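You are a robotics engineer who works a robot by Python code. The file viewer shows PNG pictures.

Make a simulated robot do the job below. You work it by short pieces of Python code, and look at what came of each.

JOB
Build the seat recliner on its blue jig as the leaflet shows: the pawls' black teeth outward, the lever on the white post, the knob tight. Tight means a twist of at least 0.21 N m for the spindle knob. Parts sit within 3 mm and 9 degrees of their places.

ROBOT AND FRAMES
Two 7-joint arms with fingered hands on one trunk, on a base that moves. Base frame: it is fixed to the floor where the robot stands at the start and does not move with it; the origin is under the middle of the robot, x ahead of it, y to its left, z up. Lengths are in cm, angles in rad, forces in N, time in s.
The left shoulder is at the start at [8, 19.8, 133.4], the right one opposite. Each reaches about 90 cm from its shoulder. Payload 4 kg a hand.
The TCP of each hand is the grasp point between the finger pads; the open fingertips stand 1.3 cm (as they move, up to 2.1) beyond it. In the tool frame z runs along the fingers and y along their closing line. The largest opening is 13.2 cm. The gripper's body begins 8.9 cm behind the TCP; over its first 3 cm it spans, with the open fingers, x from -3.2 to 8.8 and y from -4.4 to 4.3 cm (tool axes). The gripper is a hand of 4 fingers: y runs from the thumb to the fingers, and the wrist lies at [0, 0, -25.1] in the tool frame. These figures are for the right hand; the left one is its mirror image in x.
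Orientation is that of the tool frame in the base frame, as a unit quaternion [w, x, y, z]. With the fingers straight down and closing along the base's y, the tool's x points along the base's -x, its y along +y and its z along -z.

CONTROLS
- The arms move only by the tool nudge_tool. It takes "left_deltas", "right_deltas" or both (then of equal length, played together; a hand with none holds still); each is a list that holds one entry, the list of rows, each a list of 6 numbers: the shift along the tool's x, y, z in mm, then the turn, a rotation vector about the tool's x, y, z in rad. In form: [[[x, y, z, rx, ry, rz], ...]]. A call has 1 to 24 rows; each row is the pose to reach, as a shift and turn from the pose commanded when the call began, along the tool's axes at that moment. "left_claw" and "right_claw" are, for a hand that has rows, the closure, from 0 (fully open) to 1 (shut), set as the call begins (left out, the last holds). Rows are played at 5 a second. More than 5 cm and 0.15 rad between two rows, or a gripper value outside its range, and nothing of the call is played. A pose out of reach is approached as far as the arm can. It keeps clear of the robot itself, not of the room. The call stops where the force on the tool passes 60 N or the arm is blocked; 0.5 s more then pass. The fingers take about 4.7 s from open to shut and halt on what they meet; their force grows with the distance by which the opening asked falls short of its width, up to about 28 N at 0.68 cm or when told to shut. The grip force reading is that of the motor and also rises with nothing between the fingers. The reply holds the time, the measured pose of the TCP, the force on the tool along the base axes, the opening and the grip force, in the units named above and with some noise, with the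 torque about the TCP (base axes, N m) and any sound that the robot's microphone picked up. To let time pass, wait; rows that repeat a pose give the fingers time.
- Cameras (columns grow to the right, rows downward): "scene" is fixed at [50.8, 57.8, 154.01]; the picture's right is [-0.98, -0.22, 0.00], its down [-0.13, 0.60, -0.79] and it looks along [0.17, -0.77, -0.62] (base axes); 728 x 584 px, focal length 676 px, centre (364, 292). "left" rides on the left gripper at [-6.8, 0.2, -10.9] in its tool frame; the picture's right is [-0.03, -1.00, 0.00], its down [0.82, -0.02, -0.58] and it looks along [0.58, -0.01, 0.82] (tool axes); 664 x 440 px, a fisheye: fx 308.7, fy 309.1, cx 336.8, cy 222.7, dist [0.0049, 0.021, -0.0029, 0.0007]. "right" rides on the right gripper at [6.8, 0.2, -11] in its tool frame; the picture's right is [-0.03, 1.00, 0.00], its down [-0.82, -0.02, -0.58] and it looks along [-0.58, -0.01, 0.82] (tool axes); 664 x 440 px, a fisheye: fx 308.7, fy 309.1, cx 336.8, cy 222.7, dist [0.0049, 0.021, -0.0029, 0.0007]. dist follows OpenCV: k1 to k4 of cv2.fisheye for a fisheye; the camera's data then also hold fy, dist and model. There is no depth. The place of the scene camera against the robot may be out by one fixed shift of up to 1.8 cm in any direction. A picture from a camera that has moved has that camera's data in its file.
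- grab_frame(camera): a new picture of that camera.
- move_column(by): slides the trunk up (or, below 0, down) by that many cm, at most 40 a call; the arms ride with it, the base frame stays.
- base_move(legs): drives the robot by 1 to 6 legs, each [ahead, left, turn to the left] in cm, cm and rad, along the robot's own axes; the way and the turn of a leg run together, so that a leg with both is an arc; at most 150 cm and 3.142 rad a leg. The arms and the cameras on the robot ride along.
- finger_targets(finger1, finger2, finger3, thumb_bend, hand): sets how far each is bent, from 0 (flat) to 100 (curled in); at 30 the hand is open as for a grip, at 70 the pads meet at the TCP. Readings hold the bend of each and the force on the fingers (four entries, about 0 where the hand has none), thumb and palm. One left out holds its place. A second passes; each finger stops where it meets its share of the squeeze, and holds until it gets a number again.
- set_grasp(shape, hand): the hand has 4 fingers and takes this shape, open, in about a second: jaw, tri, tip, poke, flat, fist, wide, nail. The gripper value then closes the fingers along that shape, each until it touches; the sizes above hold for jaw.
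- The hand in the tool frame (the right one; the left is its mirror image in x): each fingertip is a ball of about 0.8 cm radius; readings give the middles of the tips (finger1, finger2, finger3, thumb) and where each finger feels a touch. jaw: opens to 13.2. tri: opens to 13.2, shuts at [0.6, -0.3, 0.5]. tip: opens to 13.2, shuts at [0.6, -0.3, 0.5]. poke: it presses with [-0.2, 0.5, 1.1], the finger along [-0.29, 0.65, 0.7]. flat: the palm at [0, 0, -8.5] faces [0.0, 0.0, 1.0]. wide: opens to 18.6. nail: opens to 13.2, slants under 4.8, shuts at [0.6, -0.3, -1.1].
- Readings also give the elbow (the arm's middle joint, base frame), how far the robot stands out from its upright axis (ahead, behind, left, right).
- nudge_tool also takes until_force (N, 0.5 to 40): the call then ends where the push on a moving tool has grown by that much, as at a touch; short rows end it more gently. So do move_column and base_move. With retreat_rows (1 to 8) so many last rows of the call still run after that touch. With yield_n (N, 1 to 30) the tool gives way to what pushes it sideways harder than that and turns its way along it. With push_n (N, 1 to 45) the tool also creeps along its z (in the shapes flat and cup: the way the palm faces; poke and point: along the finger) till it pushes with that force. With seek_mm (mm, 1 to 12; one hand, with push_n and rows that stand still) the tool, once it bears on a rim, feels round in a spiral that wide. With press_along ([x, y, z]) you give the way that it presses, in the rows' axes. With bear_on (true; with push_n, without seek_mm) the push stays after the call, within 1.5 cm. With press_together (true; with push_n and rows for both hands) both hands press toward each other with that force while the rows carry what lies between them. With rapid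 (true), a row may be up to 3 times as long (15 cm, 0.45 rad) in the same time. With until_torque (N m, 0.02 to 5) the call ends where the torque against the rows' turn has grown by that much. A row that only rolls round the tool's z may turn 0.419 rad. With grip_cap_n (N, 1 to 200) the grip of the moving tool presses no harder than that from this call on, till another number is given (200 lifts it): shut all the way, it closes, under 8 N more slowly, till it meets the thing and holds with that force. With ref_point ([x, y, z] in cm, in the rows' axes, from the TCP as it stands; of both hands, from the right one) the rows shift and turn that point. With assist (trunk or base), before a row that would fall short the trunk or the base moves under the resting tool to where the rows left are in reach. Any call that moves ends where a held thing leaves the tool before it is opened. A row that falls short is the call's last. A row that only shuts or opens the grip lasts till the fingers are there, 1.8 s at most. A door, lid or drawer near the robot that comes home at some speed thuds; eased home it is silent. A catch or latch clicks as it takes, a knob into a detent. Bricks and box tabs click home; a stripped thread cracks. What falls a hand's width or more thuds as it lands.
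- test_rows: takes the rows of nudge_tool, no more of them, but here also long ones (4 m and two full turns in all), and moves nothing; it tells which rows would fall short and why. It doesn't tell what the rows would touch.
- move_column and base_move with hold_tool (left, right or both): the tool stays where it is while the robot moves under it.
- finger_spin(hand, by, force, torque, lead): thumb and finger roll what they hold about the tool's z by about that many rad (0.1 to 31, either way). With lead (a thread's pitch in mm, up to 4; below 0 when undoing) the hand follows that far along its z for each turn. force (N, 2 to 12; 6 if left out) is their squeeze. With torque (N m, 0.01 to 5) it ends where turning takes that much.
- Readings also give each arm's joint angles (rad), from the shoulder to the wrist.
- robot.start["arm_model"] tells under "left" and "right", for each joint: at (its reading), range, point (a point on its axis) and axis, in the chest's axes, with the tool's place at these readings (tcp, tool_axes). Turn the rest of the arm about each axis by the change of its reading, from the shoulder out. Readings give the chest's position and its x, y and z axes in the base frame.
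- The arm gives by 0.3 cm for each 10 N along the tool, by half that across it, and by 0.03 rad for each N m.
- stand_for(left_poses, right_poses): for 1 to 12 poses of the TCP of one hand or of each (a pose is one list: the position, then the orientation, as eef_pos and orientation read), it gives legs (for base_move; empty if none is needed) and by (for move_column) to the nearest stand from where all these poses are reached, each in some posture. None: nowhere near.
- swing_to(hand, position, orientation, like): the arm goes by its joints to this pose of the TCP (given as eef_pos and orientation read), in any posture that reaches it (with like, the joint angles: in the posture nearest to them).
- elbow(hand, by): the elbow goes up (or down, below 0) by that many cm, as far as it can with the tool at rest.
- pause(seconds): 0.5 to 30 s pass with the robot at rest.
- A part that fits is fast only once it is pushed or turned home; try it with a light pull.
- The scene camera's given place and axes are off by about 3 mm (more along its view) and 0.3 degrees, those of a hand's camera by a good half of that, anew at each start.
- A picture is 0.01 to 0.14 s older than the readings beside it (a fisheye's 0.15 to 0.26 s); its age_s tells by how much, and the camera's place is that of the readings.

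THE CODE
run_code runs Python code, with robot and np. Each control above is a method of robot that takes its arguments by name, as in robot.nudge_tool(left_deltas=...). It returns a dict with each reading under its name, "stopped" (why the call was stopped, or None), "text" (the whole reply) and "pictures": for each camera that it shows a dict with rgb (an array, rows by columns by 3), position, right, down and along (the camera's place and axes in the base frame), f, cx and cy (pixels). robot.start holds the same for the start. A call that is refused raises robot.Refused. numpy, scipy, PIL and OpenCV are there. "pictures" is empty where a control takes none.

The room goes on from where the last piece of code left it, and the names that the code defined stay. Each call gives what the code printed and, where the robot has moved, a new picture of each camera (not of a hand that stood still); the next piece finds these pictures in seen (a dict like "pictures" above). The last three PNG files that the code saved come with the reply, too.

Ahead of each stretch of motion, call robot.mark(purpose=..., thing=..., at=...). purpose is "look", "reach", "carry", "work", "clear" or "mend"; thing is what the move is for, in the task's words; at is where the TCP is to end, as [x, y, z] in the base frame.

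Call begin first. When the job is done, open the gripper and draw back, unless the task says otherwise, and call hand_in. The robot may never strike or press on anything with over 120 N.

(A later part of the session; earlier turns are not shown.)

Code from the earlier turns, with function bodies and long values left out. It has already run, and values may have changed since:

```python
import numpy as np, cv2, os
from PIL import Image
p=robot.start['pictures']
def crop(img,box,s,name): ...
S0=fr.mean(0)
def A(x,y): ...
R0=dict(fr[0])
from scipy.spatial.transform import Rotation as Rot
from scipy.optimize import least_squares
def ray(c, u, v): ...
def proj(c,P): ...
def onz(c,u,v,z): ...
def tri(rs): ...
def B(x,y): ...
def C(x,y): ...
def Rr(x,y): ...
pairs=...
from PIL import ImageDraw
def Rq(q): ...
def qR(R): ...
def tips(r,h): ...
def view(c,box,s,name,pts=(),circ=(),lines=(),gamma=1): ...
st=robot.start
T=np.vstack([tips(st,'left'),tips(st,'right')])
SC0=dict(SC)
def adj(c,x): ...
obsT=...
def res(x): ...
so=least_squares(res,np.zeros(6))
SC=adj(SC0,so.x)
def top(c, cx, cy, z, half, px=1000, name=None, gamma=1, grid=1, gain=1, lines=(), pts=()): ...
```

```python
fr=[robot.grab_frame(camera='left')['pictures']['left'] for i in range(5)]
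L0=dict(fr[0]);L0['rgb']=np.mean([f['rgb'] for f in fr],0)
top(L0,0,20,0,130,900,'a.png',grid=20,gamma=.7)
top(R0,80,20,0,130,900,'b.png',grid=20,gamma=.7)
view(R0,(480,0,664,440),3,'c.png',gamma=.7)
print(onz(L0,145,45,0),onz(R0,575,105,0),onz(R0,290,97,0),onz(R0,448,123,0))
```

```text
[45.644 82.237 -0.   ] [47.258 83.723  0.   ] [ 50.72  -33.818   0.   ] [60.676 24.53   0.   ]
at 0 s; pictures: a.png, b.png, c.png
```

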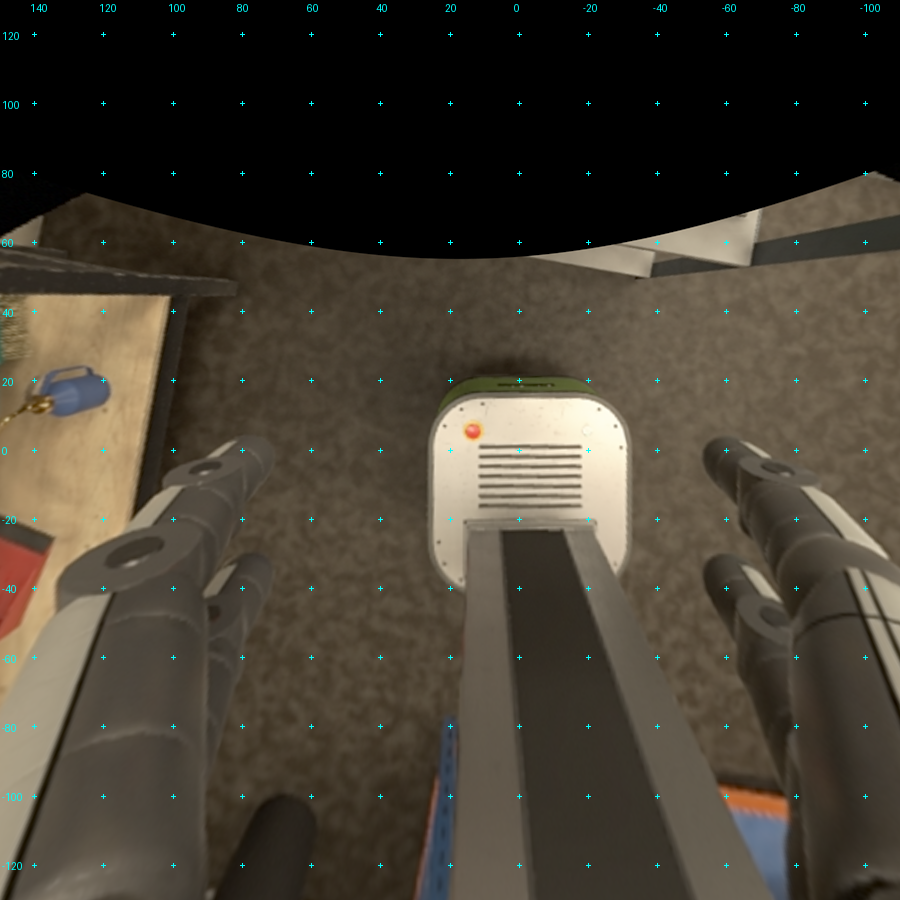

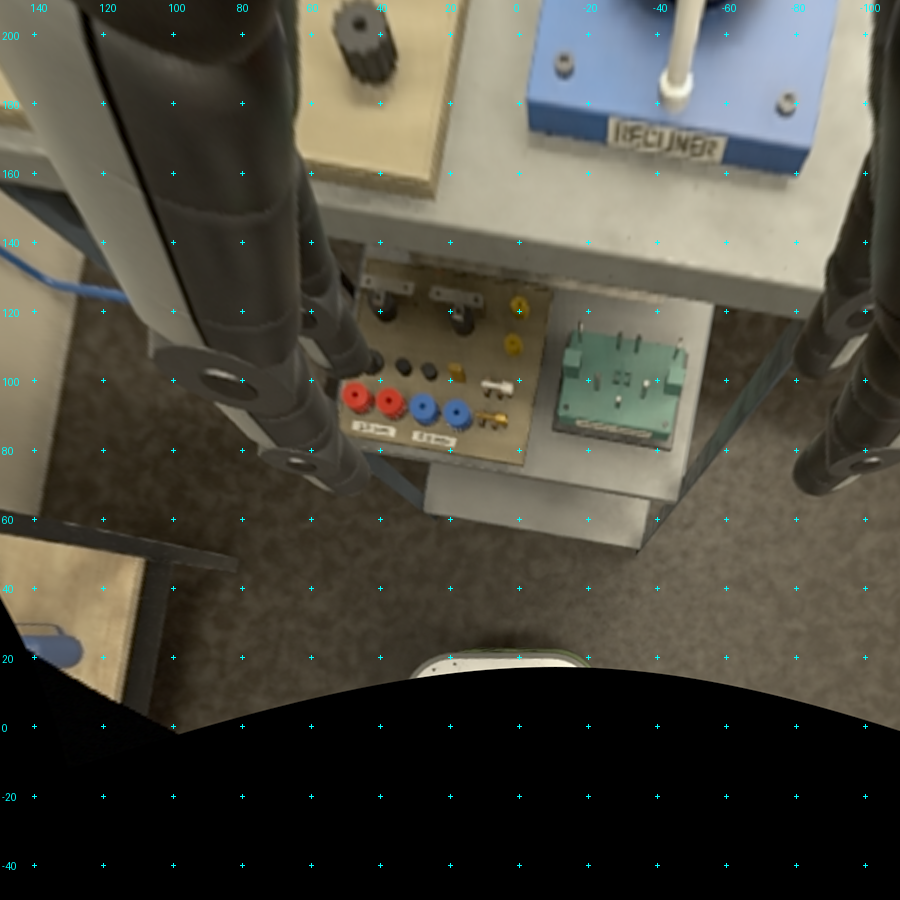

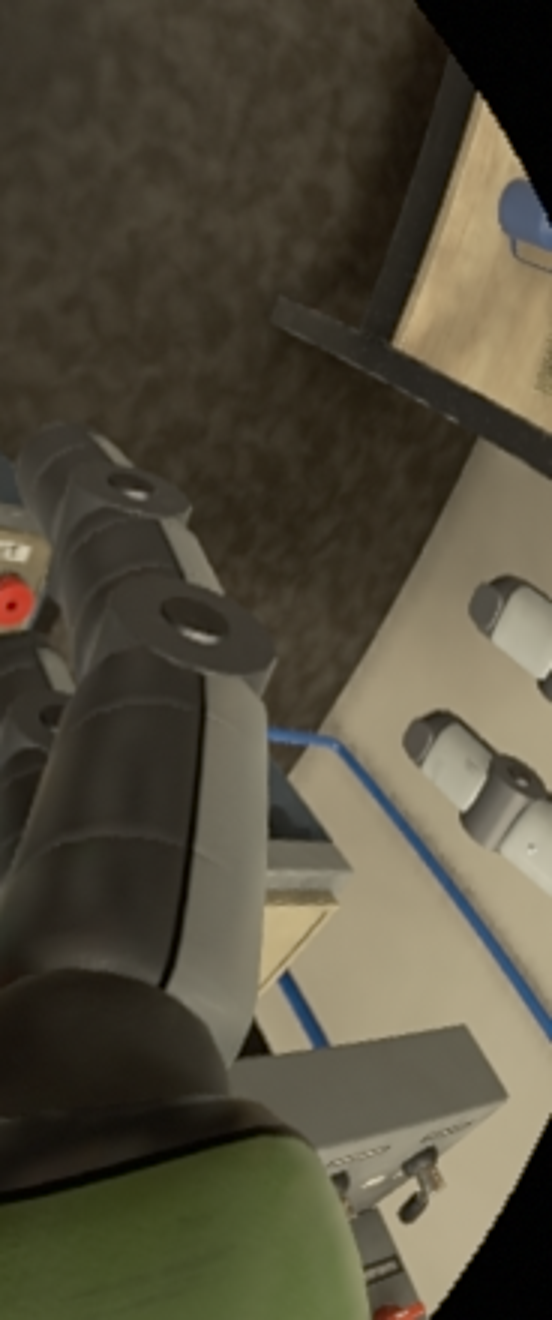

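```python
AM=robot.start['arm_model']
def fk(q,h='right',all=False):
    m=AM[h];R=np.eye(3);t=np.zeros(3);pts=[]
    for i in range(7):
        pt=np.array(m['point'][i]);ax=np.array(m['axis'][i]);ax=ax/np.linalg.norm(ax)
        pts.append(R@pt+t)
        Ri=Rot.from_rotvec(ax*(q[i]-m['at'][i])).as_matrix()
        t=R@(pt-Ri@pt)+t;R=R@Ri
    P=R@np.array(m['tcp'])+t;Rt=R@np.array(m['tool_axes']).T
    return (P,Rt,np.array(pts)) if all else (P,Rt)
RD=Rq([0,0,1,0])
def Ry(deg): return Rot.from_euler('z',deg,degrees=True)*RD
def ik(P,R,q0,base=(0,0,0,133.34),h='right'):
    Rb=Rot.from_euler('z',base[2],degrees=True);Pc=Rb.inv().apply(np.array(P)-[base[0],base[1],base[3]]);Rc=(Rb.inv()*R).as_matrix()
    rg=np.array(AM[h]['range']);q0=np.clip(q0,rg[:,0]+.02,rg[:,1]-.02)
    def f(q):
        p_,r_=fk(q,h);return np.r_[p_-Pc,30*Rot.from_matrix(r_@Rc.T).as_rotvec(),0.03*(q-q0)]
    s=least_squares(f,q0,bounds=(rg[:,0]+.01,rg[:,1]-.01));return s.x,np.linalg.norm(s.fun[:6])
q0=np.array(st['right_joint angles'])
tg={'cam':(68,-.7,88),'P1':(67,-5,88),'P3':(81,12,88),'P4':(69,17.5,88),'lever':(77,16,88),'knob':(61.5,-4.7,88),'jig':(66,-23.4,92),'jigup':(66,-23.4,101)}
for base in [(12.5,6.5,25,133.3),(16,8,25,133.3),(16,8,25,125)]:
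    print(base)
    for k,P in tg.items():
        q,e=ik(P,Ry(0),q0,base);print(k,q,round(e,2),fk(q,all=True)[2][2:5,2]+base[3])
print(robot.stand_for(right_poses=[list(P)+qR(Ry(0)) for P in tg.values()])['text'])
im=Image.new('RGB',(1500,1000))
for i,(x,y) in enumerate([(68,-.9),(67.3,-5),(63.5,2.3),(81,11.7),(69.3,17.3),(82.7,15.6)]):
    im.paste(top(SC,x,y,87.8,2.5,500),(i%3*500,i//3*500))
im.save('a.png')
top(SC,66.2,-23.4,90.6,6,1000,'b.png')
```

```text
(12.5, 6.5, 25, 133.3)
cam [ 0.255 -0.239  1.023  1.082  2.246  2.379  0.857] 0.0 [117.005 107.669 107.077]
P1 [ 0.358 -0.316  1.07   1.116  2.242  2.384  0.75 ] 0.0 [117.359 107.587 107.023]
P3 [0.075 0.61  0.436 0.605 2.465 2.027 1.256] 0.0 [119.562 114.275 111.469]
P4 [-0.121  0.137  0.781  0.893  2.314  2.281  1.3  ] 0.0 [116.685 109.358 108.189]
lever [-0.02   0.474  0.545  0.683  2.421  2.106  1.306] 0.0 [118.384 112.668 110.391]
knob [ 0.337 -0.554  1.147  1.292  2.222  2.413  0.751] 0.0 [119.038 107.128 106.722]
jig [ 0.82  -0.272  1.202  0.993  2.166  2.488  0.212] 0.0 [117.146 109.993 109.982]
jigup [ 0.82  -0.302  1.566  0.772  1.928  2.772 -0.026] 0.0 [117.289 115.661 116.826]
(16, 8, 25, 133.3)
cam [ 0.277 -0.407  1.095  1.193  2.226  2.407  0.815] 0.0 [117.895 107.224 106.785]
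P1 [ 0.393 -0.479  1.134  1.223  2.23   2.402  0.703] 0.0 [118.413 107.309 106.841]
P3 [0.078 0.371 0.63  0.735 2.391 2.158 1.179] 0.0 [117.672 111.655 109.714]
P4 [-0.134 -0.041  0.884  1.01   2.263  2.355  1.263] 0.0 [116.542 108.069 107.34 ]
lever [-0.024  0.259  0.706  0.808  2.354  2.218  1.243] 0.0 [117.092 110.508 108.951]
knob [ 0.375 -0.707  1.176  1.413  2.226  2.408  0.716] 0.0 [120.547 107.207 106.774]
jig [ 0.891 -0.407  1.281  1.053  2.16   2.495  0.135] 0.0 [117.901 109.883 109.91 ]
jigup [ 0.891 -0.453  1.648  0.849  1.902  2.8   -0.123] 0.0 [118.219 115.418 116.671]
(16, 8, 25, 125)
cam [ 0.277 -0.458  1.375  1.12   1.923  2.778  0.511] 0.0 [109.955 102.609 103.793]
P1 [ 0.393 -0.544  1.43   1.144  1.945  2.753  0.418] 0.0 [110.653 102.826 103.933]
P3 [0.078 0.381 0.763 0.785 2.155 2.503 0.943] 0.0 [109.437 105.778 105.841]
P4 [-0.134 -0.026  1.041  1.027  1.907  2.796  0.906] 0.0 [108.233 102.456 103.695]
lever [-0.024  0.277  0.834  0.855  2.09   2.585  0.979] 0.0 [108.871 104.667 105.12 ]
knob [ 0.375 -0.816  1.496  1.352  1.936  2.763  0.427] 0.0 [113.506 102.734 103.873]
jig [ 0.891 -0.461  1.639  0.85   1.951  2.746 -0.074] 0.0 [109.979 106.89  107.973]
jigup [ 0.891 -0.367  1.648  0.878  1.853  2.852 -0.171] 5.7 [109.344 108.01  110.444]
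legs: [[22.5, 15.0, 0.0], [0.0, 0.0, 0.262]]
by: 0.0
at 0 s; pictures: scene, a.png, b.png
```

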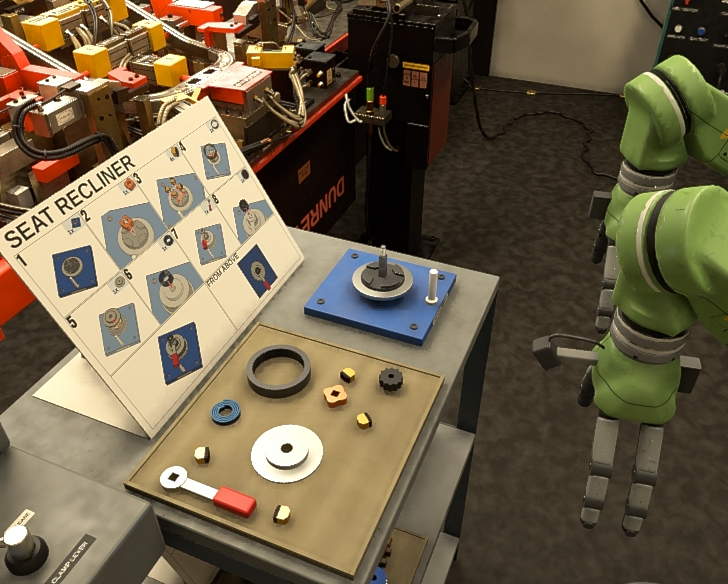

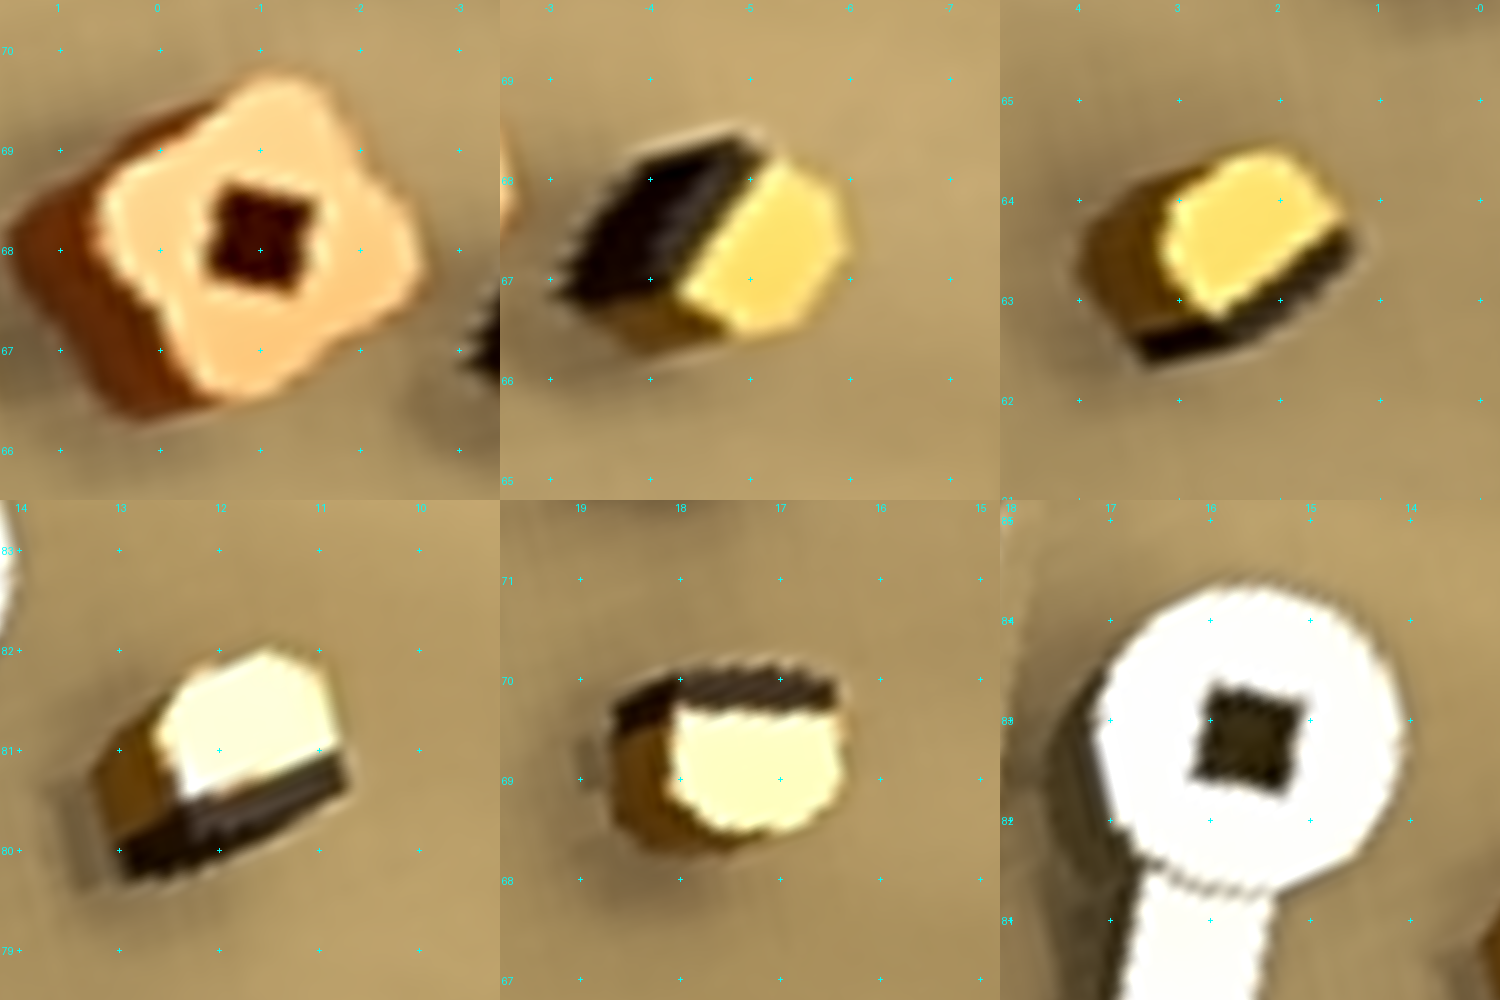

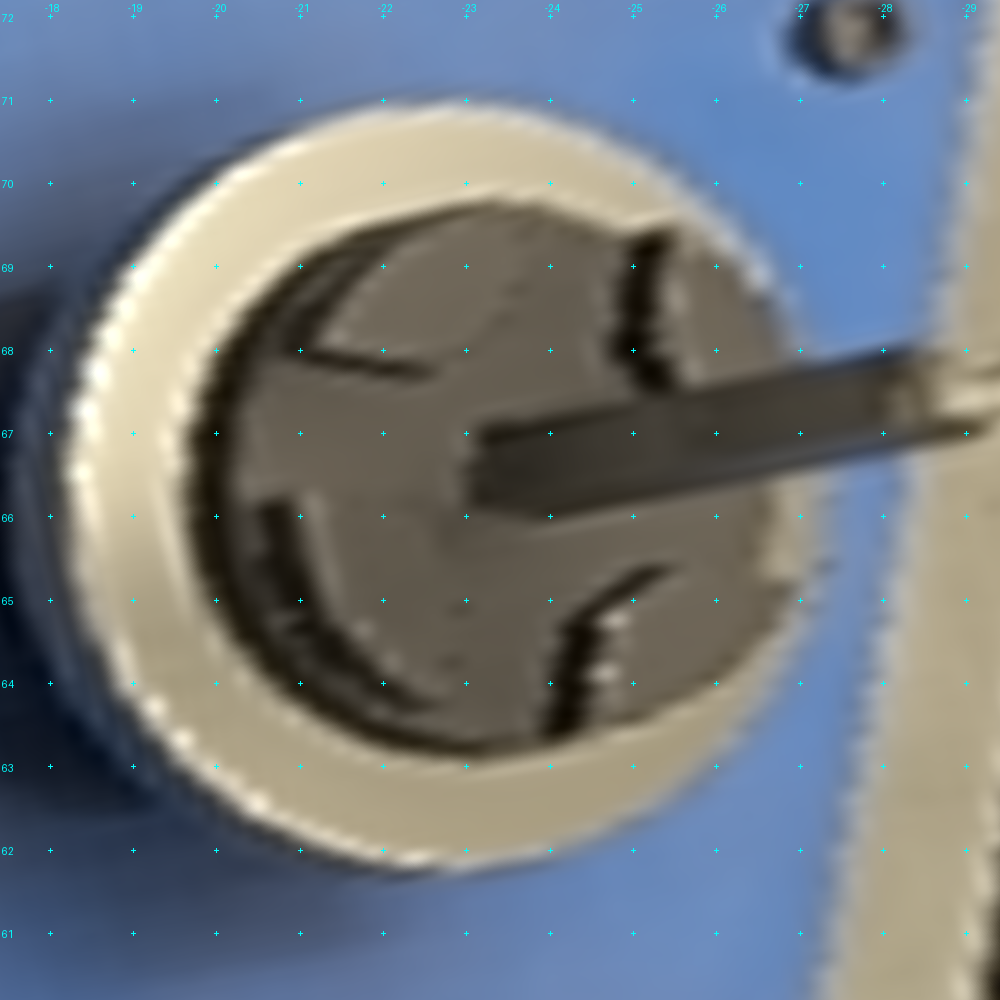

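```python
base=(15,7,28,137.3)
for k,P in tg.items():
    q,e=ik(P,Ry(0),q0,base);print(k,q,round(e,2))
th=np.radians(28);d=Rot.from_euler('z',-th/2).apply([15,7,0])/(np.sin(th/2)/(th/2))
robot.mark(purpose='reach',thing='cam',at=[53.6,8.5,102.6])
r=robot.move_column(by=4)
r=robot.base_move(legs=[[float(d[0]),float(d[1]),float(th)]]);print(r['stopped'])
r=robot.set_grasp(shape='tip',hand='right');print(r['text'])
```

```text
cam [ 0.326 -0.378  1.012  1.146  2.347  2.228  0.939] 0.0
P1 [ 0.441 -0.447  1.047  1.178  2.348  2.226  0.826] 0.0
P3 [0.129 0.415 0.532 0.678 2.486 1.989 1.275] 0.0
P4 [-0.082 -0.019  0.812  0.953  2.381  2.174  1.38 ] 0.0
lever [0.028 0.295 0.618 0.751 2.454 2.048 1.344] 0.0
knob [ 0.422 -0.672  1.095  1.355  2.348  2.226  0.844] 0.0
jig [ 0.936 -0.376  1.156  1.065  2.272  2.341  0.254] 0.0
jigup [ 0.936 -0.431  1.475  0.956  2.023  2.664  0.005] 0.0
None
time_s: 4.4
left_eef_pos: [43.12, 34.3, 102.64]
left_orientation: [-0.001, -0.243, 0.97, 0.0]
left_force: [-0.5, -0.6, 0.4]
left_moment: [0.0, -0.01, -0.04]
left_width: 13.17
left_gripper_force: 0.0
left_shape: jaw
left_bend: [30.0, 30.0, 30.0, 30.0]
left_finger forces: [0.0, 0.0, 0.1, 0.0, 0.0, 0.0]
left_fingertips: [[-1.79, 7.37, 0.52], [1.77, 7.39, 0.51], [1.75, -7.43, 0.51], [-1.83, -7.36, 0.57]]
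left_joint angles: [-0.293, -0.876, 1.677, 1.239, 1.918, 2.784, -2.501]
left_elbow: [14.83, 28.52, 117.14]
right_eef_pos: [54.36, 8.66, 102.67]
right_orientation: [-0.001, -0.242, 0.97, 0.0]
right_force: [1.1, -0.9, -0.8]
right_moment: [0.02, -0.01, 0.01]
right_width: 13.18
right_gripper_force: 0.0
right_shape: tip
right_bend: [30.0, 30.0, 30.0, 30.0]
right_finger forces: [0.0, 0.1, 0.0, 0.0, 0.0, 0.0]
right_fingertips: [[1.75, 7.37, 0.47], [-1.8, 7.41, 0.5], [-1.81, -7.37, 0.45], [1.84, -7.41, 0.59]]
right_joint angles: [-0.108, -1.025, 1.651, 1.428, 1.871, 2.834, 0.408]
right_elbow: [30.31, -7.63, 117.16]
trunk travel left (down, up): [-78.1, 5.9]
robot x, y, heading: [15.22, 7.19, 0.485]
stands out: [46.8, 27.5, 30.3, 27.5]
chest position: [15.53, 7.04, 137.13]
chest axes: [[0.8827, 0.47, -0.0008], [-0.47, 0.8827, 0.0001], [0.0007, 0.0002, 1.0]]
at 4 s; pictures: scene, right, left
```

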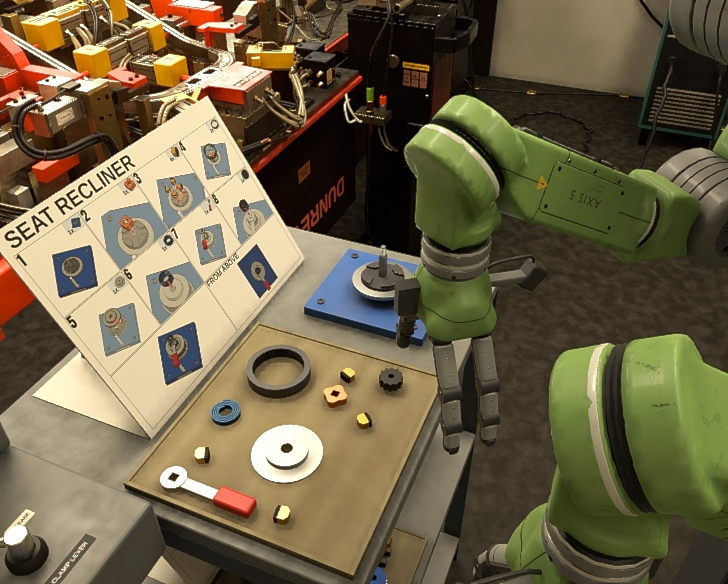

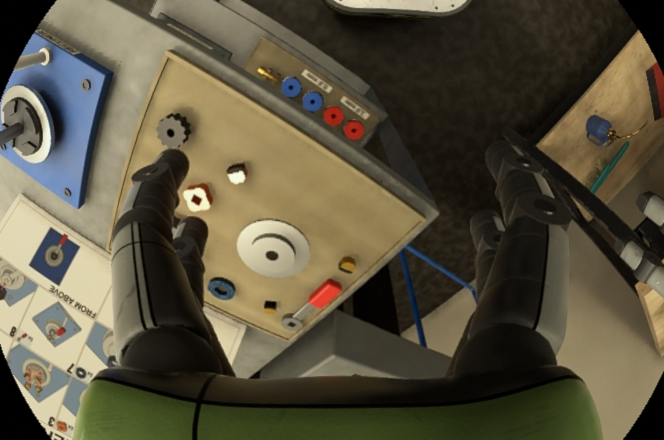

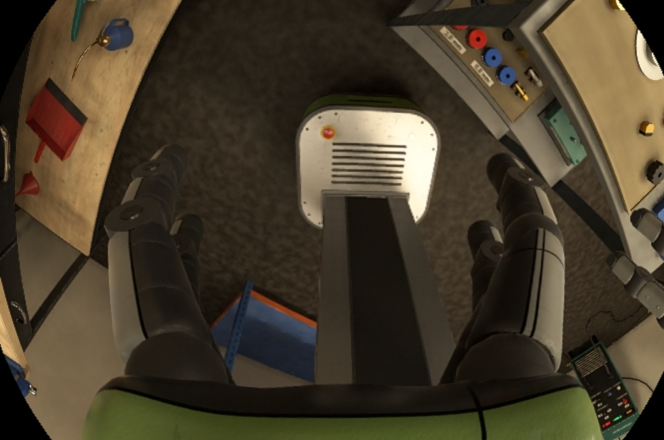

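```python
from scipy.interpolate import PchipInterpolator
LAST=r
VIEWS={}
def snap(name,cam='right',n=6):
    fr=[robot.grab_frame(camera=cam)['pictures'][cam] for i in range(n)]
    c=dict(fr[0]);c['rgb']=np.mean([f['rgb'] for f in fr],0)
    for k in('position','right','down','along'):c[k]=np.mean([f[k] for f in fr],0)
    c['tcp']=np.array(LAST['right_eef_pos']);c['R']=Rq(LAST['right_orientation']);c['tips']=np.array(LAST['right_fingertips'])
    if cam=='scene':
        for k in('position','right','down','along'):c[k]=SC[k]
    VIEWS[name]=c;return c
def cur(): return np.array(LAST['right_eef_pos']),Rq(LAST['right_orientation'])
def yawof(R):
    m=(R*RD.inv()).as_matrix();return np.degrees(np.arctan2(m[1,0]-m[0,1],m[0,0]+m[1,1]))
def rep(r=None):
    r=r or LAST;R=Rq(r['right_orientation'])
    print('t',r['time_s'],'stop:',r['stopped'],'| pos',r['right_eef_pos'],'yaw %.1f'%yawof(R),'z',R.apply([0,0,1]),'F',r['right_force'],'M',r['right_moment'],'w',r['right_width'],'g',r['right_gripper_force'])
    print('   tips',r['right_fingertips'],'ff',r['right_finger forces'],'q',r['right_joint angles'])
    known=('time_s','left_','right_','trunk travel','robot x','stands out','chest ')
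    for l in r['text'].split('\n'):
        if not l.startswith(known) or 'touch' in l or 'mean' in l:print('   >>',l)
def torows(poses):
    P0,R0_=cur();return [[float(x) for x in np.r_[10*R0_.inv().apply(P-P0),(R0_.inv()*R).as_rotvec()]] for P,R in poses]
def plan(wps,step=3.5,rstep=0.13,nmin=2,blend=2.0,tilt=None):
    # wps: list of (x,y,z,yaw); yaw continues from the present one; corners are rounded
    P0,R0_=cur();y0=yawof(R0_)
    y0+=360*np.round((wps[0][3]-y0)/360)
    W=np.array([list(P0)+[y0]]+[list(w) for w in wps],float)
    pts=[W[0]]
    for i in range(1,len(W)-1):
        a,b,c=W[i-1],W[i],W[i+1];la=max(np.linalg.norm((a-b)[:3]),1e-6);lc=max(np.linalg.norm((c-b)[:3]),1e-6)
        A_=b+(a-b)*min(blend/la,.5);C_=b+(c-b)*min(blend/lc,.5)
        for t in np.linspace(0,1,12):pts.append((1-t)**2*A_+2*t*(1-t)*b+t*t*C_)
    pts.append(W[-1]);pts=np.array(pts);dd=np.diff(pts,axis=0)
    s=np.r_[0,np.cumsum(np.maximum(np.linalg.norm(dd[:,:3],axis=1)/step,np.abs(np.radians(dd[:,3]))/rstep)+1e-9)]
    n=max(nmin,int(np.ceil(s[-1]+1.6)));n=min(n,24)
    v=np.minimum(1,np.minimum(np.arange(n)+1,n-np.arange(n))/2.6);u=np.cumsum(v)/v.sum()
    X=np.stack([np.interp(u*s[-1],s,pts[:,k]) for k in range(4)],1)
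    t0=(R0_*Ry(y0).inv()).as_rotvec();t1=np.zeros(3) if tilt is None else np.array(tilt)
    return [(x[:3],Rot.from_rotvec(t0*(1-ui)+t1*ui)*Ry(x[3])) for x,ui in zip(X,u)]
def nudge(rows,quiet=False,**kw):
    global LAST
    r=robot.nudge_tool(right_deltas=[rows],**kw);LAST=r
    if not quiet:rep(r)
    return r
def go(wps,step=3.5,rstep=0.13,nmin=2,blend=2.0,tilt=None,test=True,**kw):
    rows=torows(plan(wps,step,rstep,nmin,blend,tilt))
    if test:
        global TT
        TT=robot.test_rows(right_deltas=[rows]);print('test:',TT['text'][:300])
    return nudge(rows,**kw)
R0['tcp']=np.array(st['right_eef_pos']);R0['R']=Rq(st['right_orientation']);VIEWS['r0']=R0
V1=snap('v1');S1=snap('s1','scene')
CAM=np.array([68.1,-0.95])
P=np.r_[CAM,93.5]-Ry(33).apply([1.2,0,0])
rows=torows(plan([list(P)+[33]],nmin=12));print(robot.test_rows(right_deltas=[rows]))
robot.mark(purpose='reach',thing='cam',at=[float(P[0]),float(P[1]),88.0])
go([list(P)+[33]],nmin=12,right_claw=0.66)
```

```text
{'stopped': None, 'text': "right hand would fall short: row 6 (row 6: the arm would meet the robot's body; short by 0.7 cm and 0.0 rad; another posture of the arm reaches the last pose; with assist the robot looks for a place from which the rows are in reach)\nright fingertips at the last pose, as now bent (base frame): [[63.3, 4.9, 93.1], [66.3, 6.9, 93.1], [74.4, -5.5, 93.1], [71.4, -7.5, 93.1]]", 'right hand would fall short': "row 6 (row 6: the arm would meet the robot's body; short by 0.7 cm and 0.0 rad; another posture of the arm reaches the last pose; with assist the robot looks for a place from which the rows are in reach)", 'right fingertips at the last pose, as now bent (base frame)': [[63.3, 4.9, 93.1], [66.3, 6.9, 93.1], [74.4, -5.5, 93.1], [71.4, -7.5, 93.1]], 'pictures': {}}
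test: right hand would fall short: row 6 (row 6: the arm would meet the robot's body; short by 0.7 cm and 0.0 rad; another posture of the arm reaches the last pose; with assist the robot looks for a place from which the rows are in reach)
right fingertips at the last pose, as now bent (base frame): [[63.3
t 6.7 stop: None | pos [60.85, 4.68, 98.53] yaw 30.2 z [ 0.     0.006 -1.   ] F [0.6, 0.0, -0.6] M [-0.01, -0.03, -0.03] w 4.54 g 0.2
   tips [[1.78, 3.03, 0.5], [-1.74, 2.98, 0.49], [-1.82, -3.06, 0.49], [1.73, -3.12, 0.46]] ff [0.0, 0.0, 0.0, 0.0, 0.0, 0.1] q [0.122, -0.756, 1.442, 1.319, 2.023, 2.669, 0.291]
   >> right hand out of reach, approached as far as the arm can: row 6 (row 6: the arm would meet the robot's body; short by 0.8 cm and 0.0 rad)
   >> right joints allow a turn about the tool's z of: [2.793, 0.0]
at 7 s; pictures: scene, right
```

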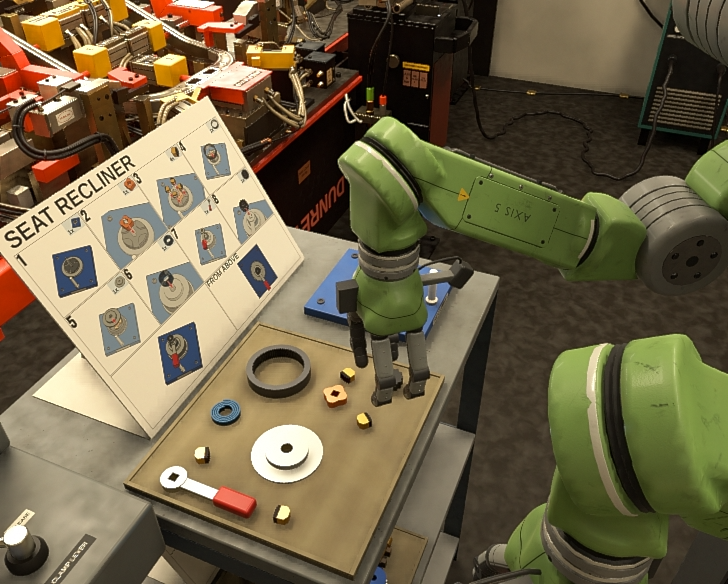

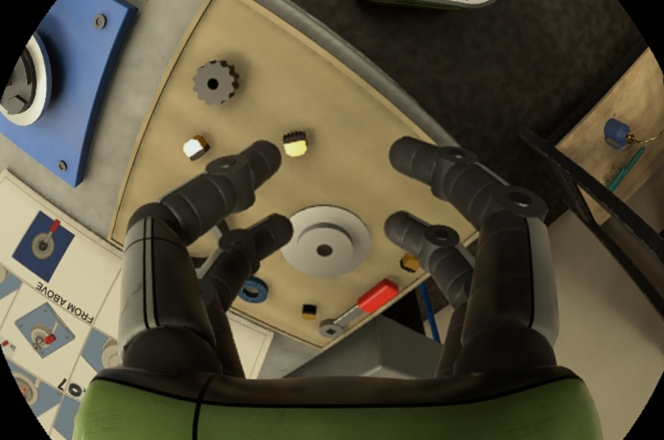

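```python
V2=snap('v2');S2=snap('s2','scene')
def test(wps,**kw):
    t=robot.test_rows(right_deltas=[torows(plan(wps,**kw))]);return t.get('right hand would fall short','ok')
P0,_=cur();print(LAST['text'])
for d in [(3,0,0,0),(0,-3,0,0),(0,3,0,0),(0,0,-3,0),(0,0,3,0),(-3,0,0,0),(0,0,0,20),(0,0,0,-20),(0,0,0,90),(0,0,0,-90),(8,-5,-5,3),(8,-5,-5,-87),(8,-5,0,3)]:
    print(d,test([np.r_[P0,30.2]+d]))
```

```text
time_s: 6.7
left_eef_pos: [43.14, 34.31, 102.64]
left_orientation: [-0.001, -0.243, 0.97, 0.0]
left_force: [-0.5, 0.1, 0.5]
left_moment: [0.02, -0.01, -0.01]
left_width: 13.17
left_gripper_force: 0.0
left_shape: jaw
left_bend: [30.0, 30.0, 30.0, 30.0]
left_finger forces: [0.0, 0.1, 0.0, 0.0, 0.1, 0.0]
left_fingertips: [[-1.79, 7.37, 0.52], [1.77, 7.39, 0.51], [1.75, -7.43, 0.51], [-1.83, -7.36, 0.57]]
left_joint angles: [-0.293, -0.876, 1.677, 1.239, 1.918, 2.784, -2.501]
left_elbow: [14.83, 28.52, 117.14]
right_eef_pos: [60.85, 4.68, 98.53]
right_orientation: [0.001, -0.26, 0.965, 0.003]
right_force: [0.6, 0.0, -0.6]
right_moment: [-0.01, -0.03, -0.03]
right_width: 4.54
right_gripper_force: 0.2
right_shape: tip
right_bend: [57.0, 57.0, 57.0, 56.0]
right_finger forces: [0.0, 0.0, 0.0, 0.0, 0.0, 0.1]
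right_fingertips: [[1.78, 3.03, 0.5], [-1.74, 2.98, 0.49], [-1.82, -3.06, 0.49], [1.73, -3.12, 0.46]]
right_joint angles: [0.122, -0.756, 1.442, 1.319, 2.023, 2.669, 0.291]
right_elbow: [33.51, -5.91, 114.18]
right hand out of reach, approached as far as the arm can: row 6 (row 6: the arm would meet the robot's body; short by 0.8 cm and 0.0 rad)
right joints allow a turn about the tool's z of: [2.793, 0.0]
trunk travel left (down, up): [-78.1, 5.9]
robot x, y, heading: [15.22, 7.19, 0.485]
stands out: [46.8, 27.5, 30.3, 30.4]
chest position: [15.56, 7.06, 137.13]
chest axes: [[0.8827, 0.47, -0.001], [-0.47, 0.8827, 0.0002], [0.001, 0.0003, 1.0]]
(3, 0, 0, 0) ok
(0, -3, 0, 0) row 1, 2, 3 (row 1: the arm would meet the robot's body; short by 0.8 cm and 0.0 rad; the last pose is in reach with the trunk moved by 5.0 cm; with assist the robot looks for a place from which the rows are in reach)
(0, 3, 0, 0) ok
(0, 0, -3, 0) ok
(0, 0, 3, 0) ok
(-3, 0, 0, 0) ok
(0, 0, 0, 20) ok
(0, 0, 0, -20) ok
(0, 0, 0, 90) ok
(0, 0, 0, -90) ok
(8, -5, -5, 3) ok
(8, -5, -5, -87) ok
(8, -5, 0, 3) ok
at 7 s; pictures: scene
```

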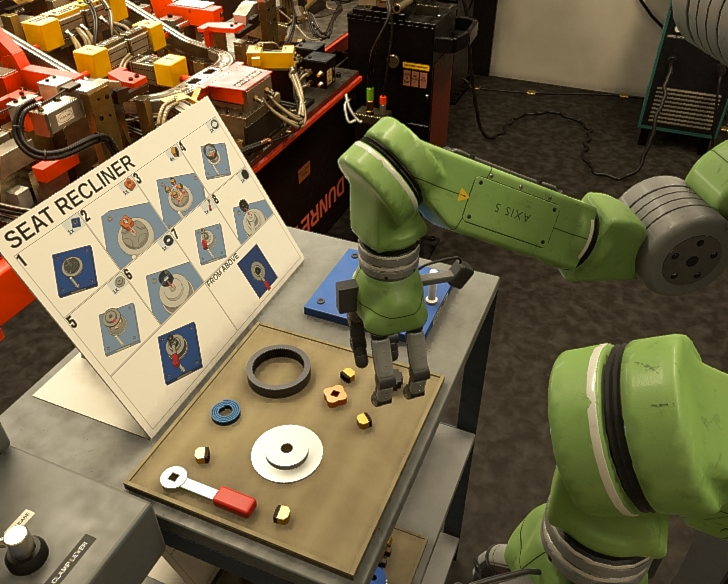

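```python
for nm,w in {'jigup':[(69,0,97,30),(66.3,-23.4,101,30)],'jig':[(69,0,97,30),(66.3,-23.4,101,30),(66.3,-23.4,91,30)],'jig2':[(69,0,97,30),(64.3,-22,101,30),(63,-21,91,30)],'knob':[(69,0,95,30),(63,-4.7,93,30),(63,-4.7,88,30)],'knob2':[(69,0,95,30),(61.5,-4.7,93,30),(61.5,-4.7,88,30)],'P2':[(65,3,93,30),(65,3,88,30)],'P1':[(69,0,95,30),(68,-4,93,56),(68,-4,88,56)],'P3':[(82.5,12,93,20),(82.5,12,88,20)],'lever':[(76,16,93,-10),(76,16,88,-10)]}.items():
    print(nm,test(w))
for x in (62,65,68,71,74):
    print(x,[test([(72,0,98,30),(74,y,99,30),(x,y,99,30)])[:12] for y in(-5,-10,-15,-20,-25)])
```

```text
jigup ok
jig ok
jig2 ok
knob ok
knob2 ok
P2 ok
P1 ok
P3 ok
lever ok
62 ['row 10 (row ', 'row 11, 12 (', 'row 12, 13 (', 'ok', 'ok']
65 ['ok', 'ok', 'ok', 'ok', 'ok']
68 ['ok', 'ok', 'ok', 'ok', 'ok']
71 ['ok', 'ok', 'ok', 'ok', 'ok']
74 ['ok', 'ok', 'ok', 'ok', 'ok']
at 7 s; pictures: scene
```

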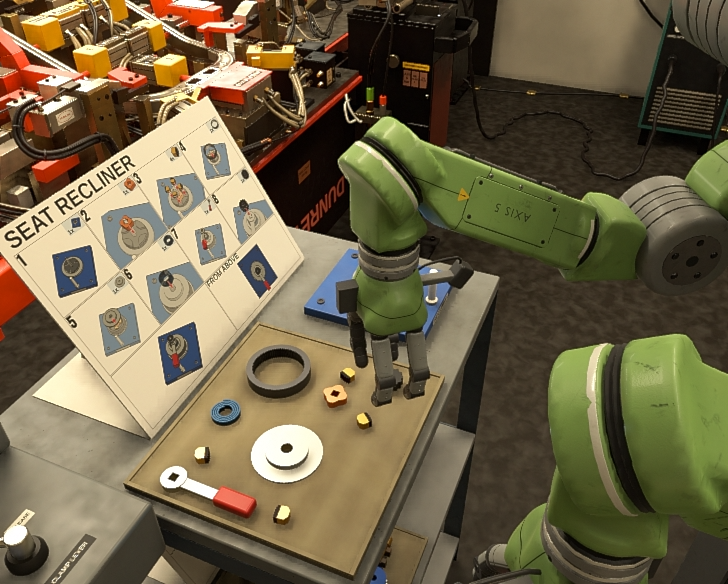

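```python
def go(wps,step=3.5,rstep=0.13,nmin=2,blend=2.0,tilt=None,test=True,**kw):
    rows=torows(plan(wps,step,rstep,nmin,blend,tilt))
    if test:
        t=robot.test_rows(right_deltas=[rows])
        if 'right hand would fall short' in t: raise RuntimeError(t['text'])
    return nudge(rows,**kw)
top(V2,70,4,87.9,17,1400,'a.png',grid=2)
view(V2,(150,40,450,360),4,'b.png',gamma=.8)
view(V1,(0,20,140,220),6,'c.png',gamma=.8)
```

```text
at 7 s; pictures: a.png, b.png, c.png
```

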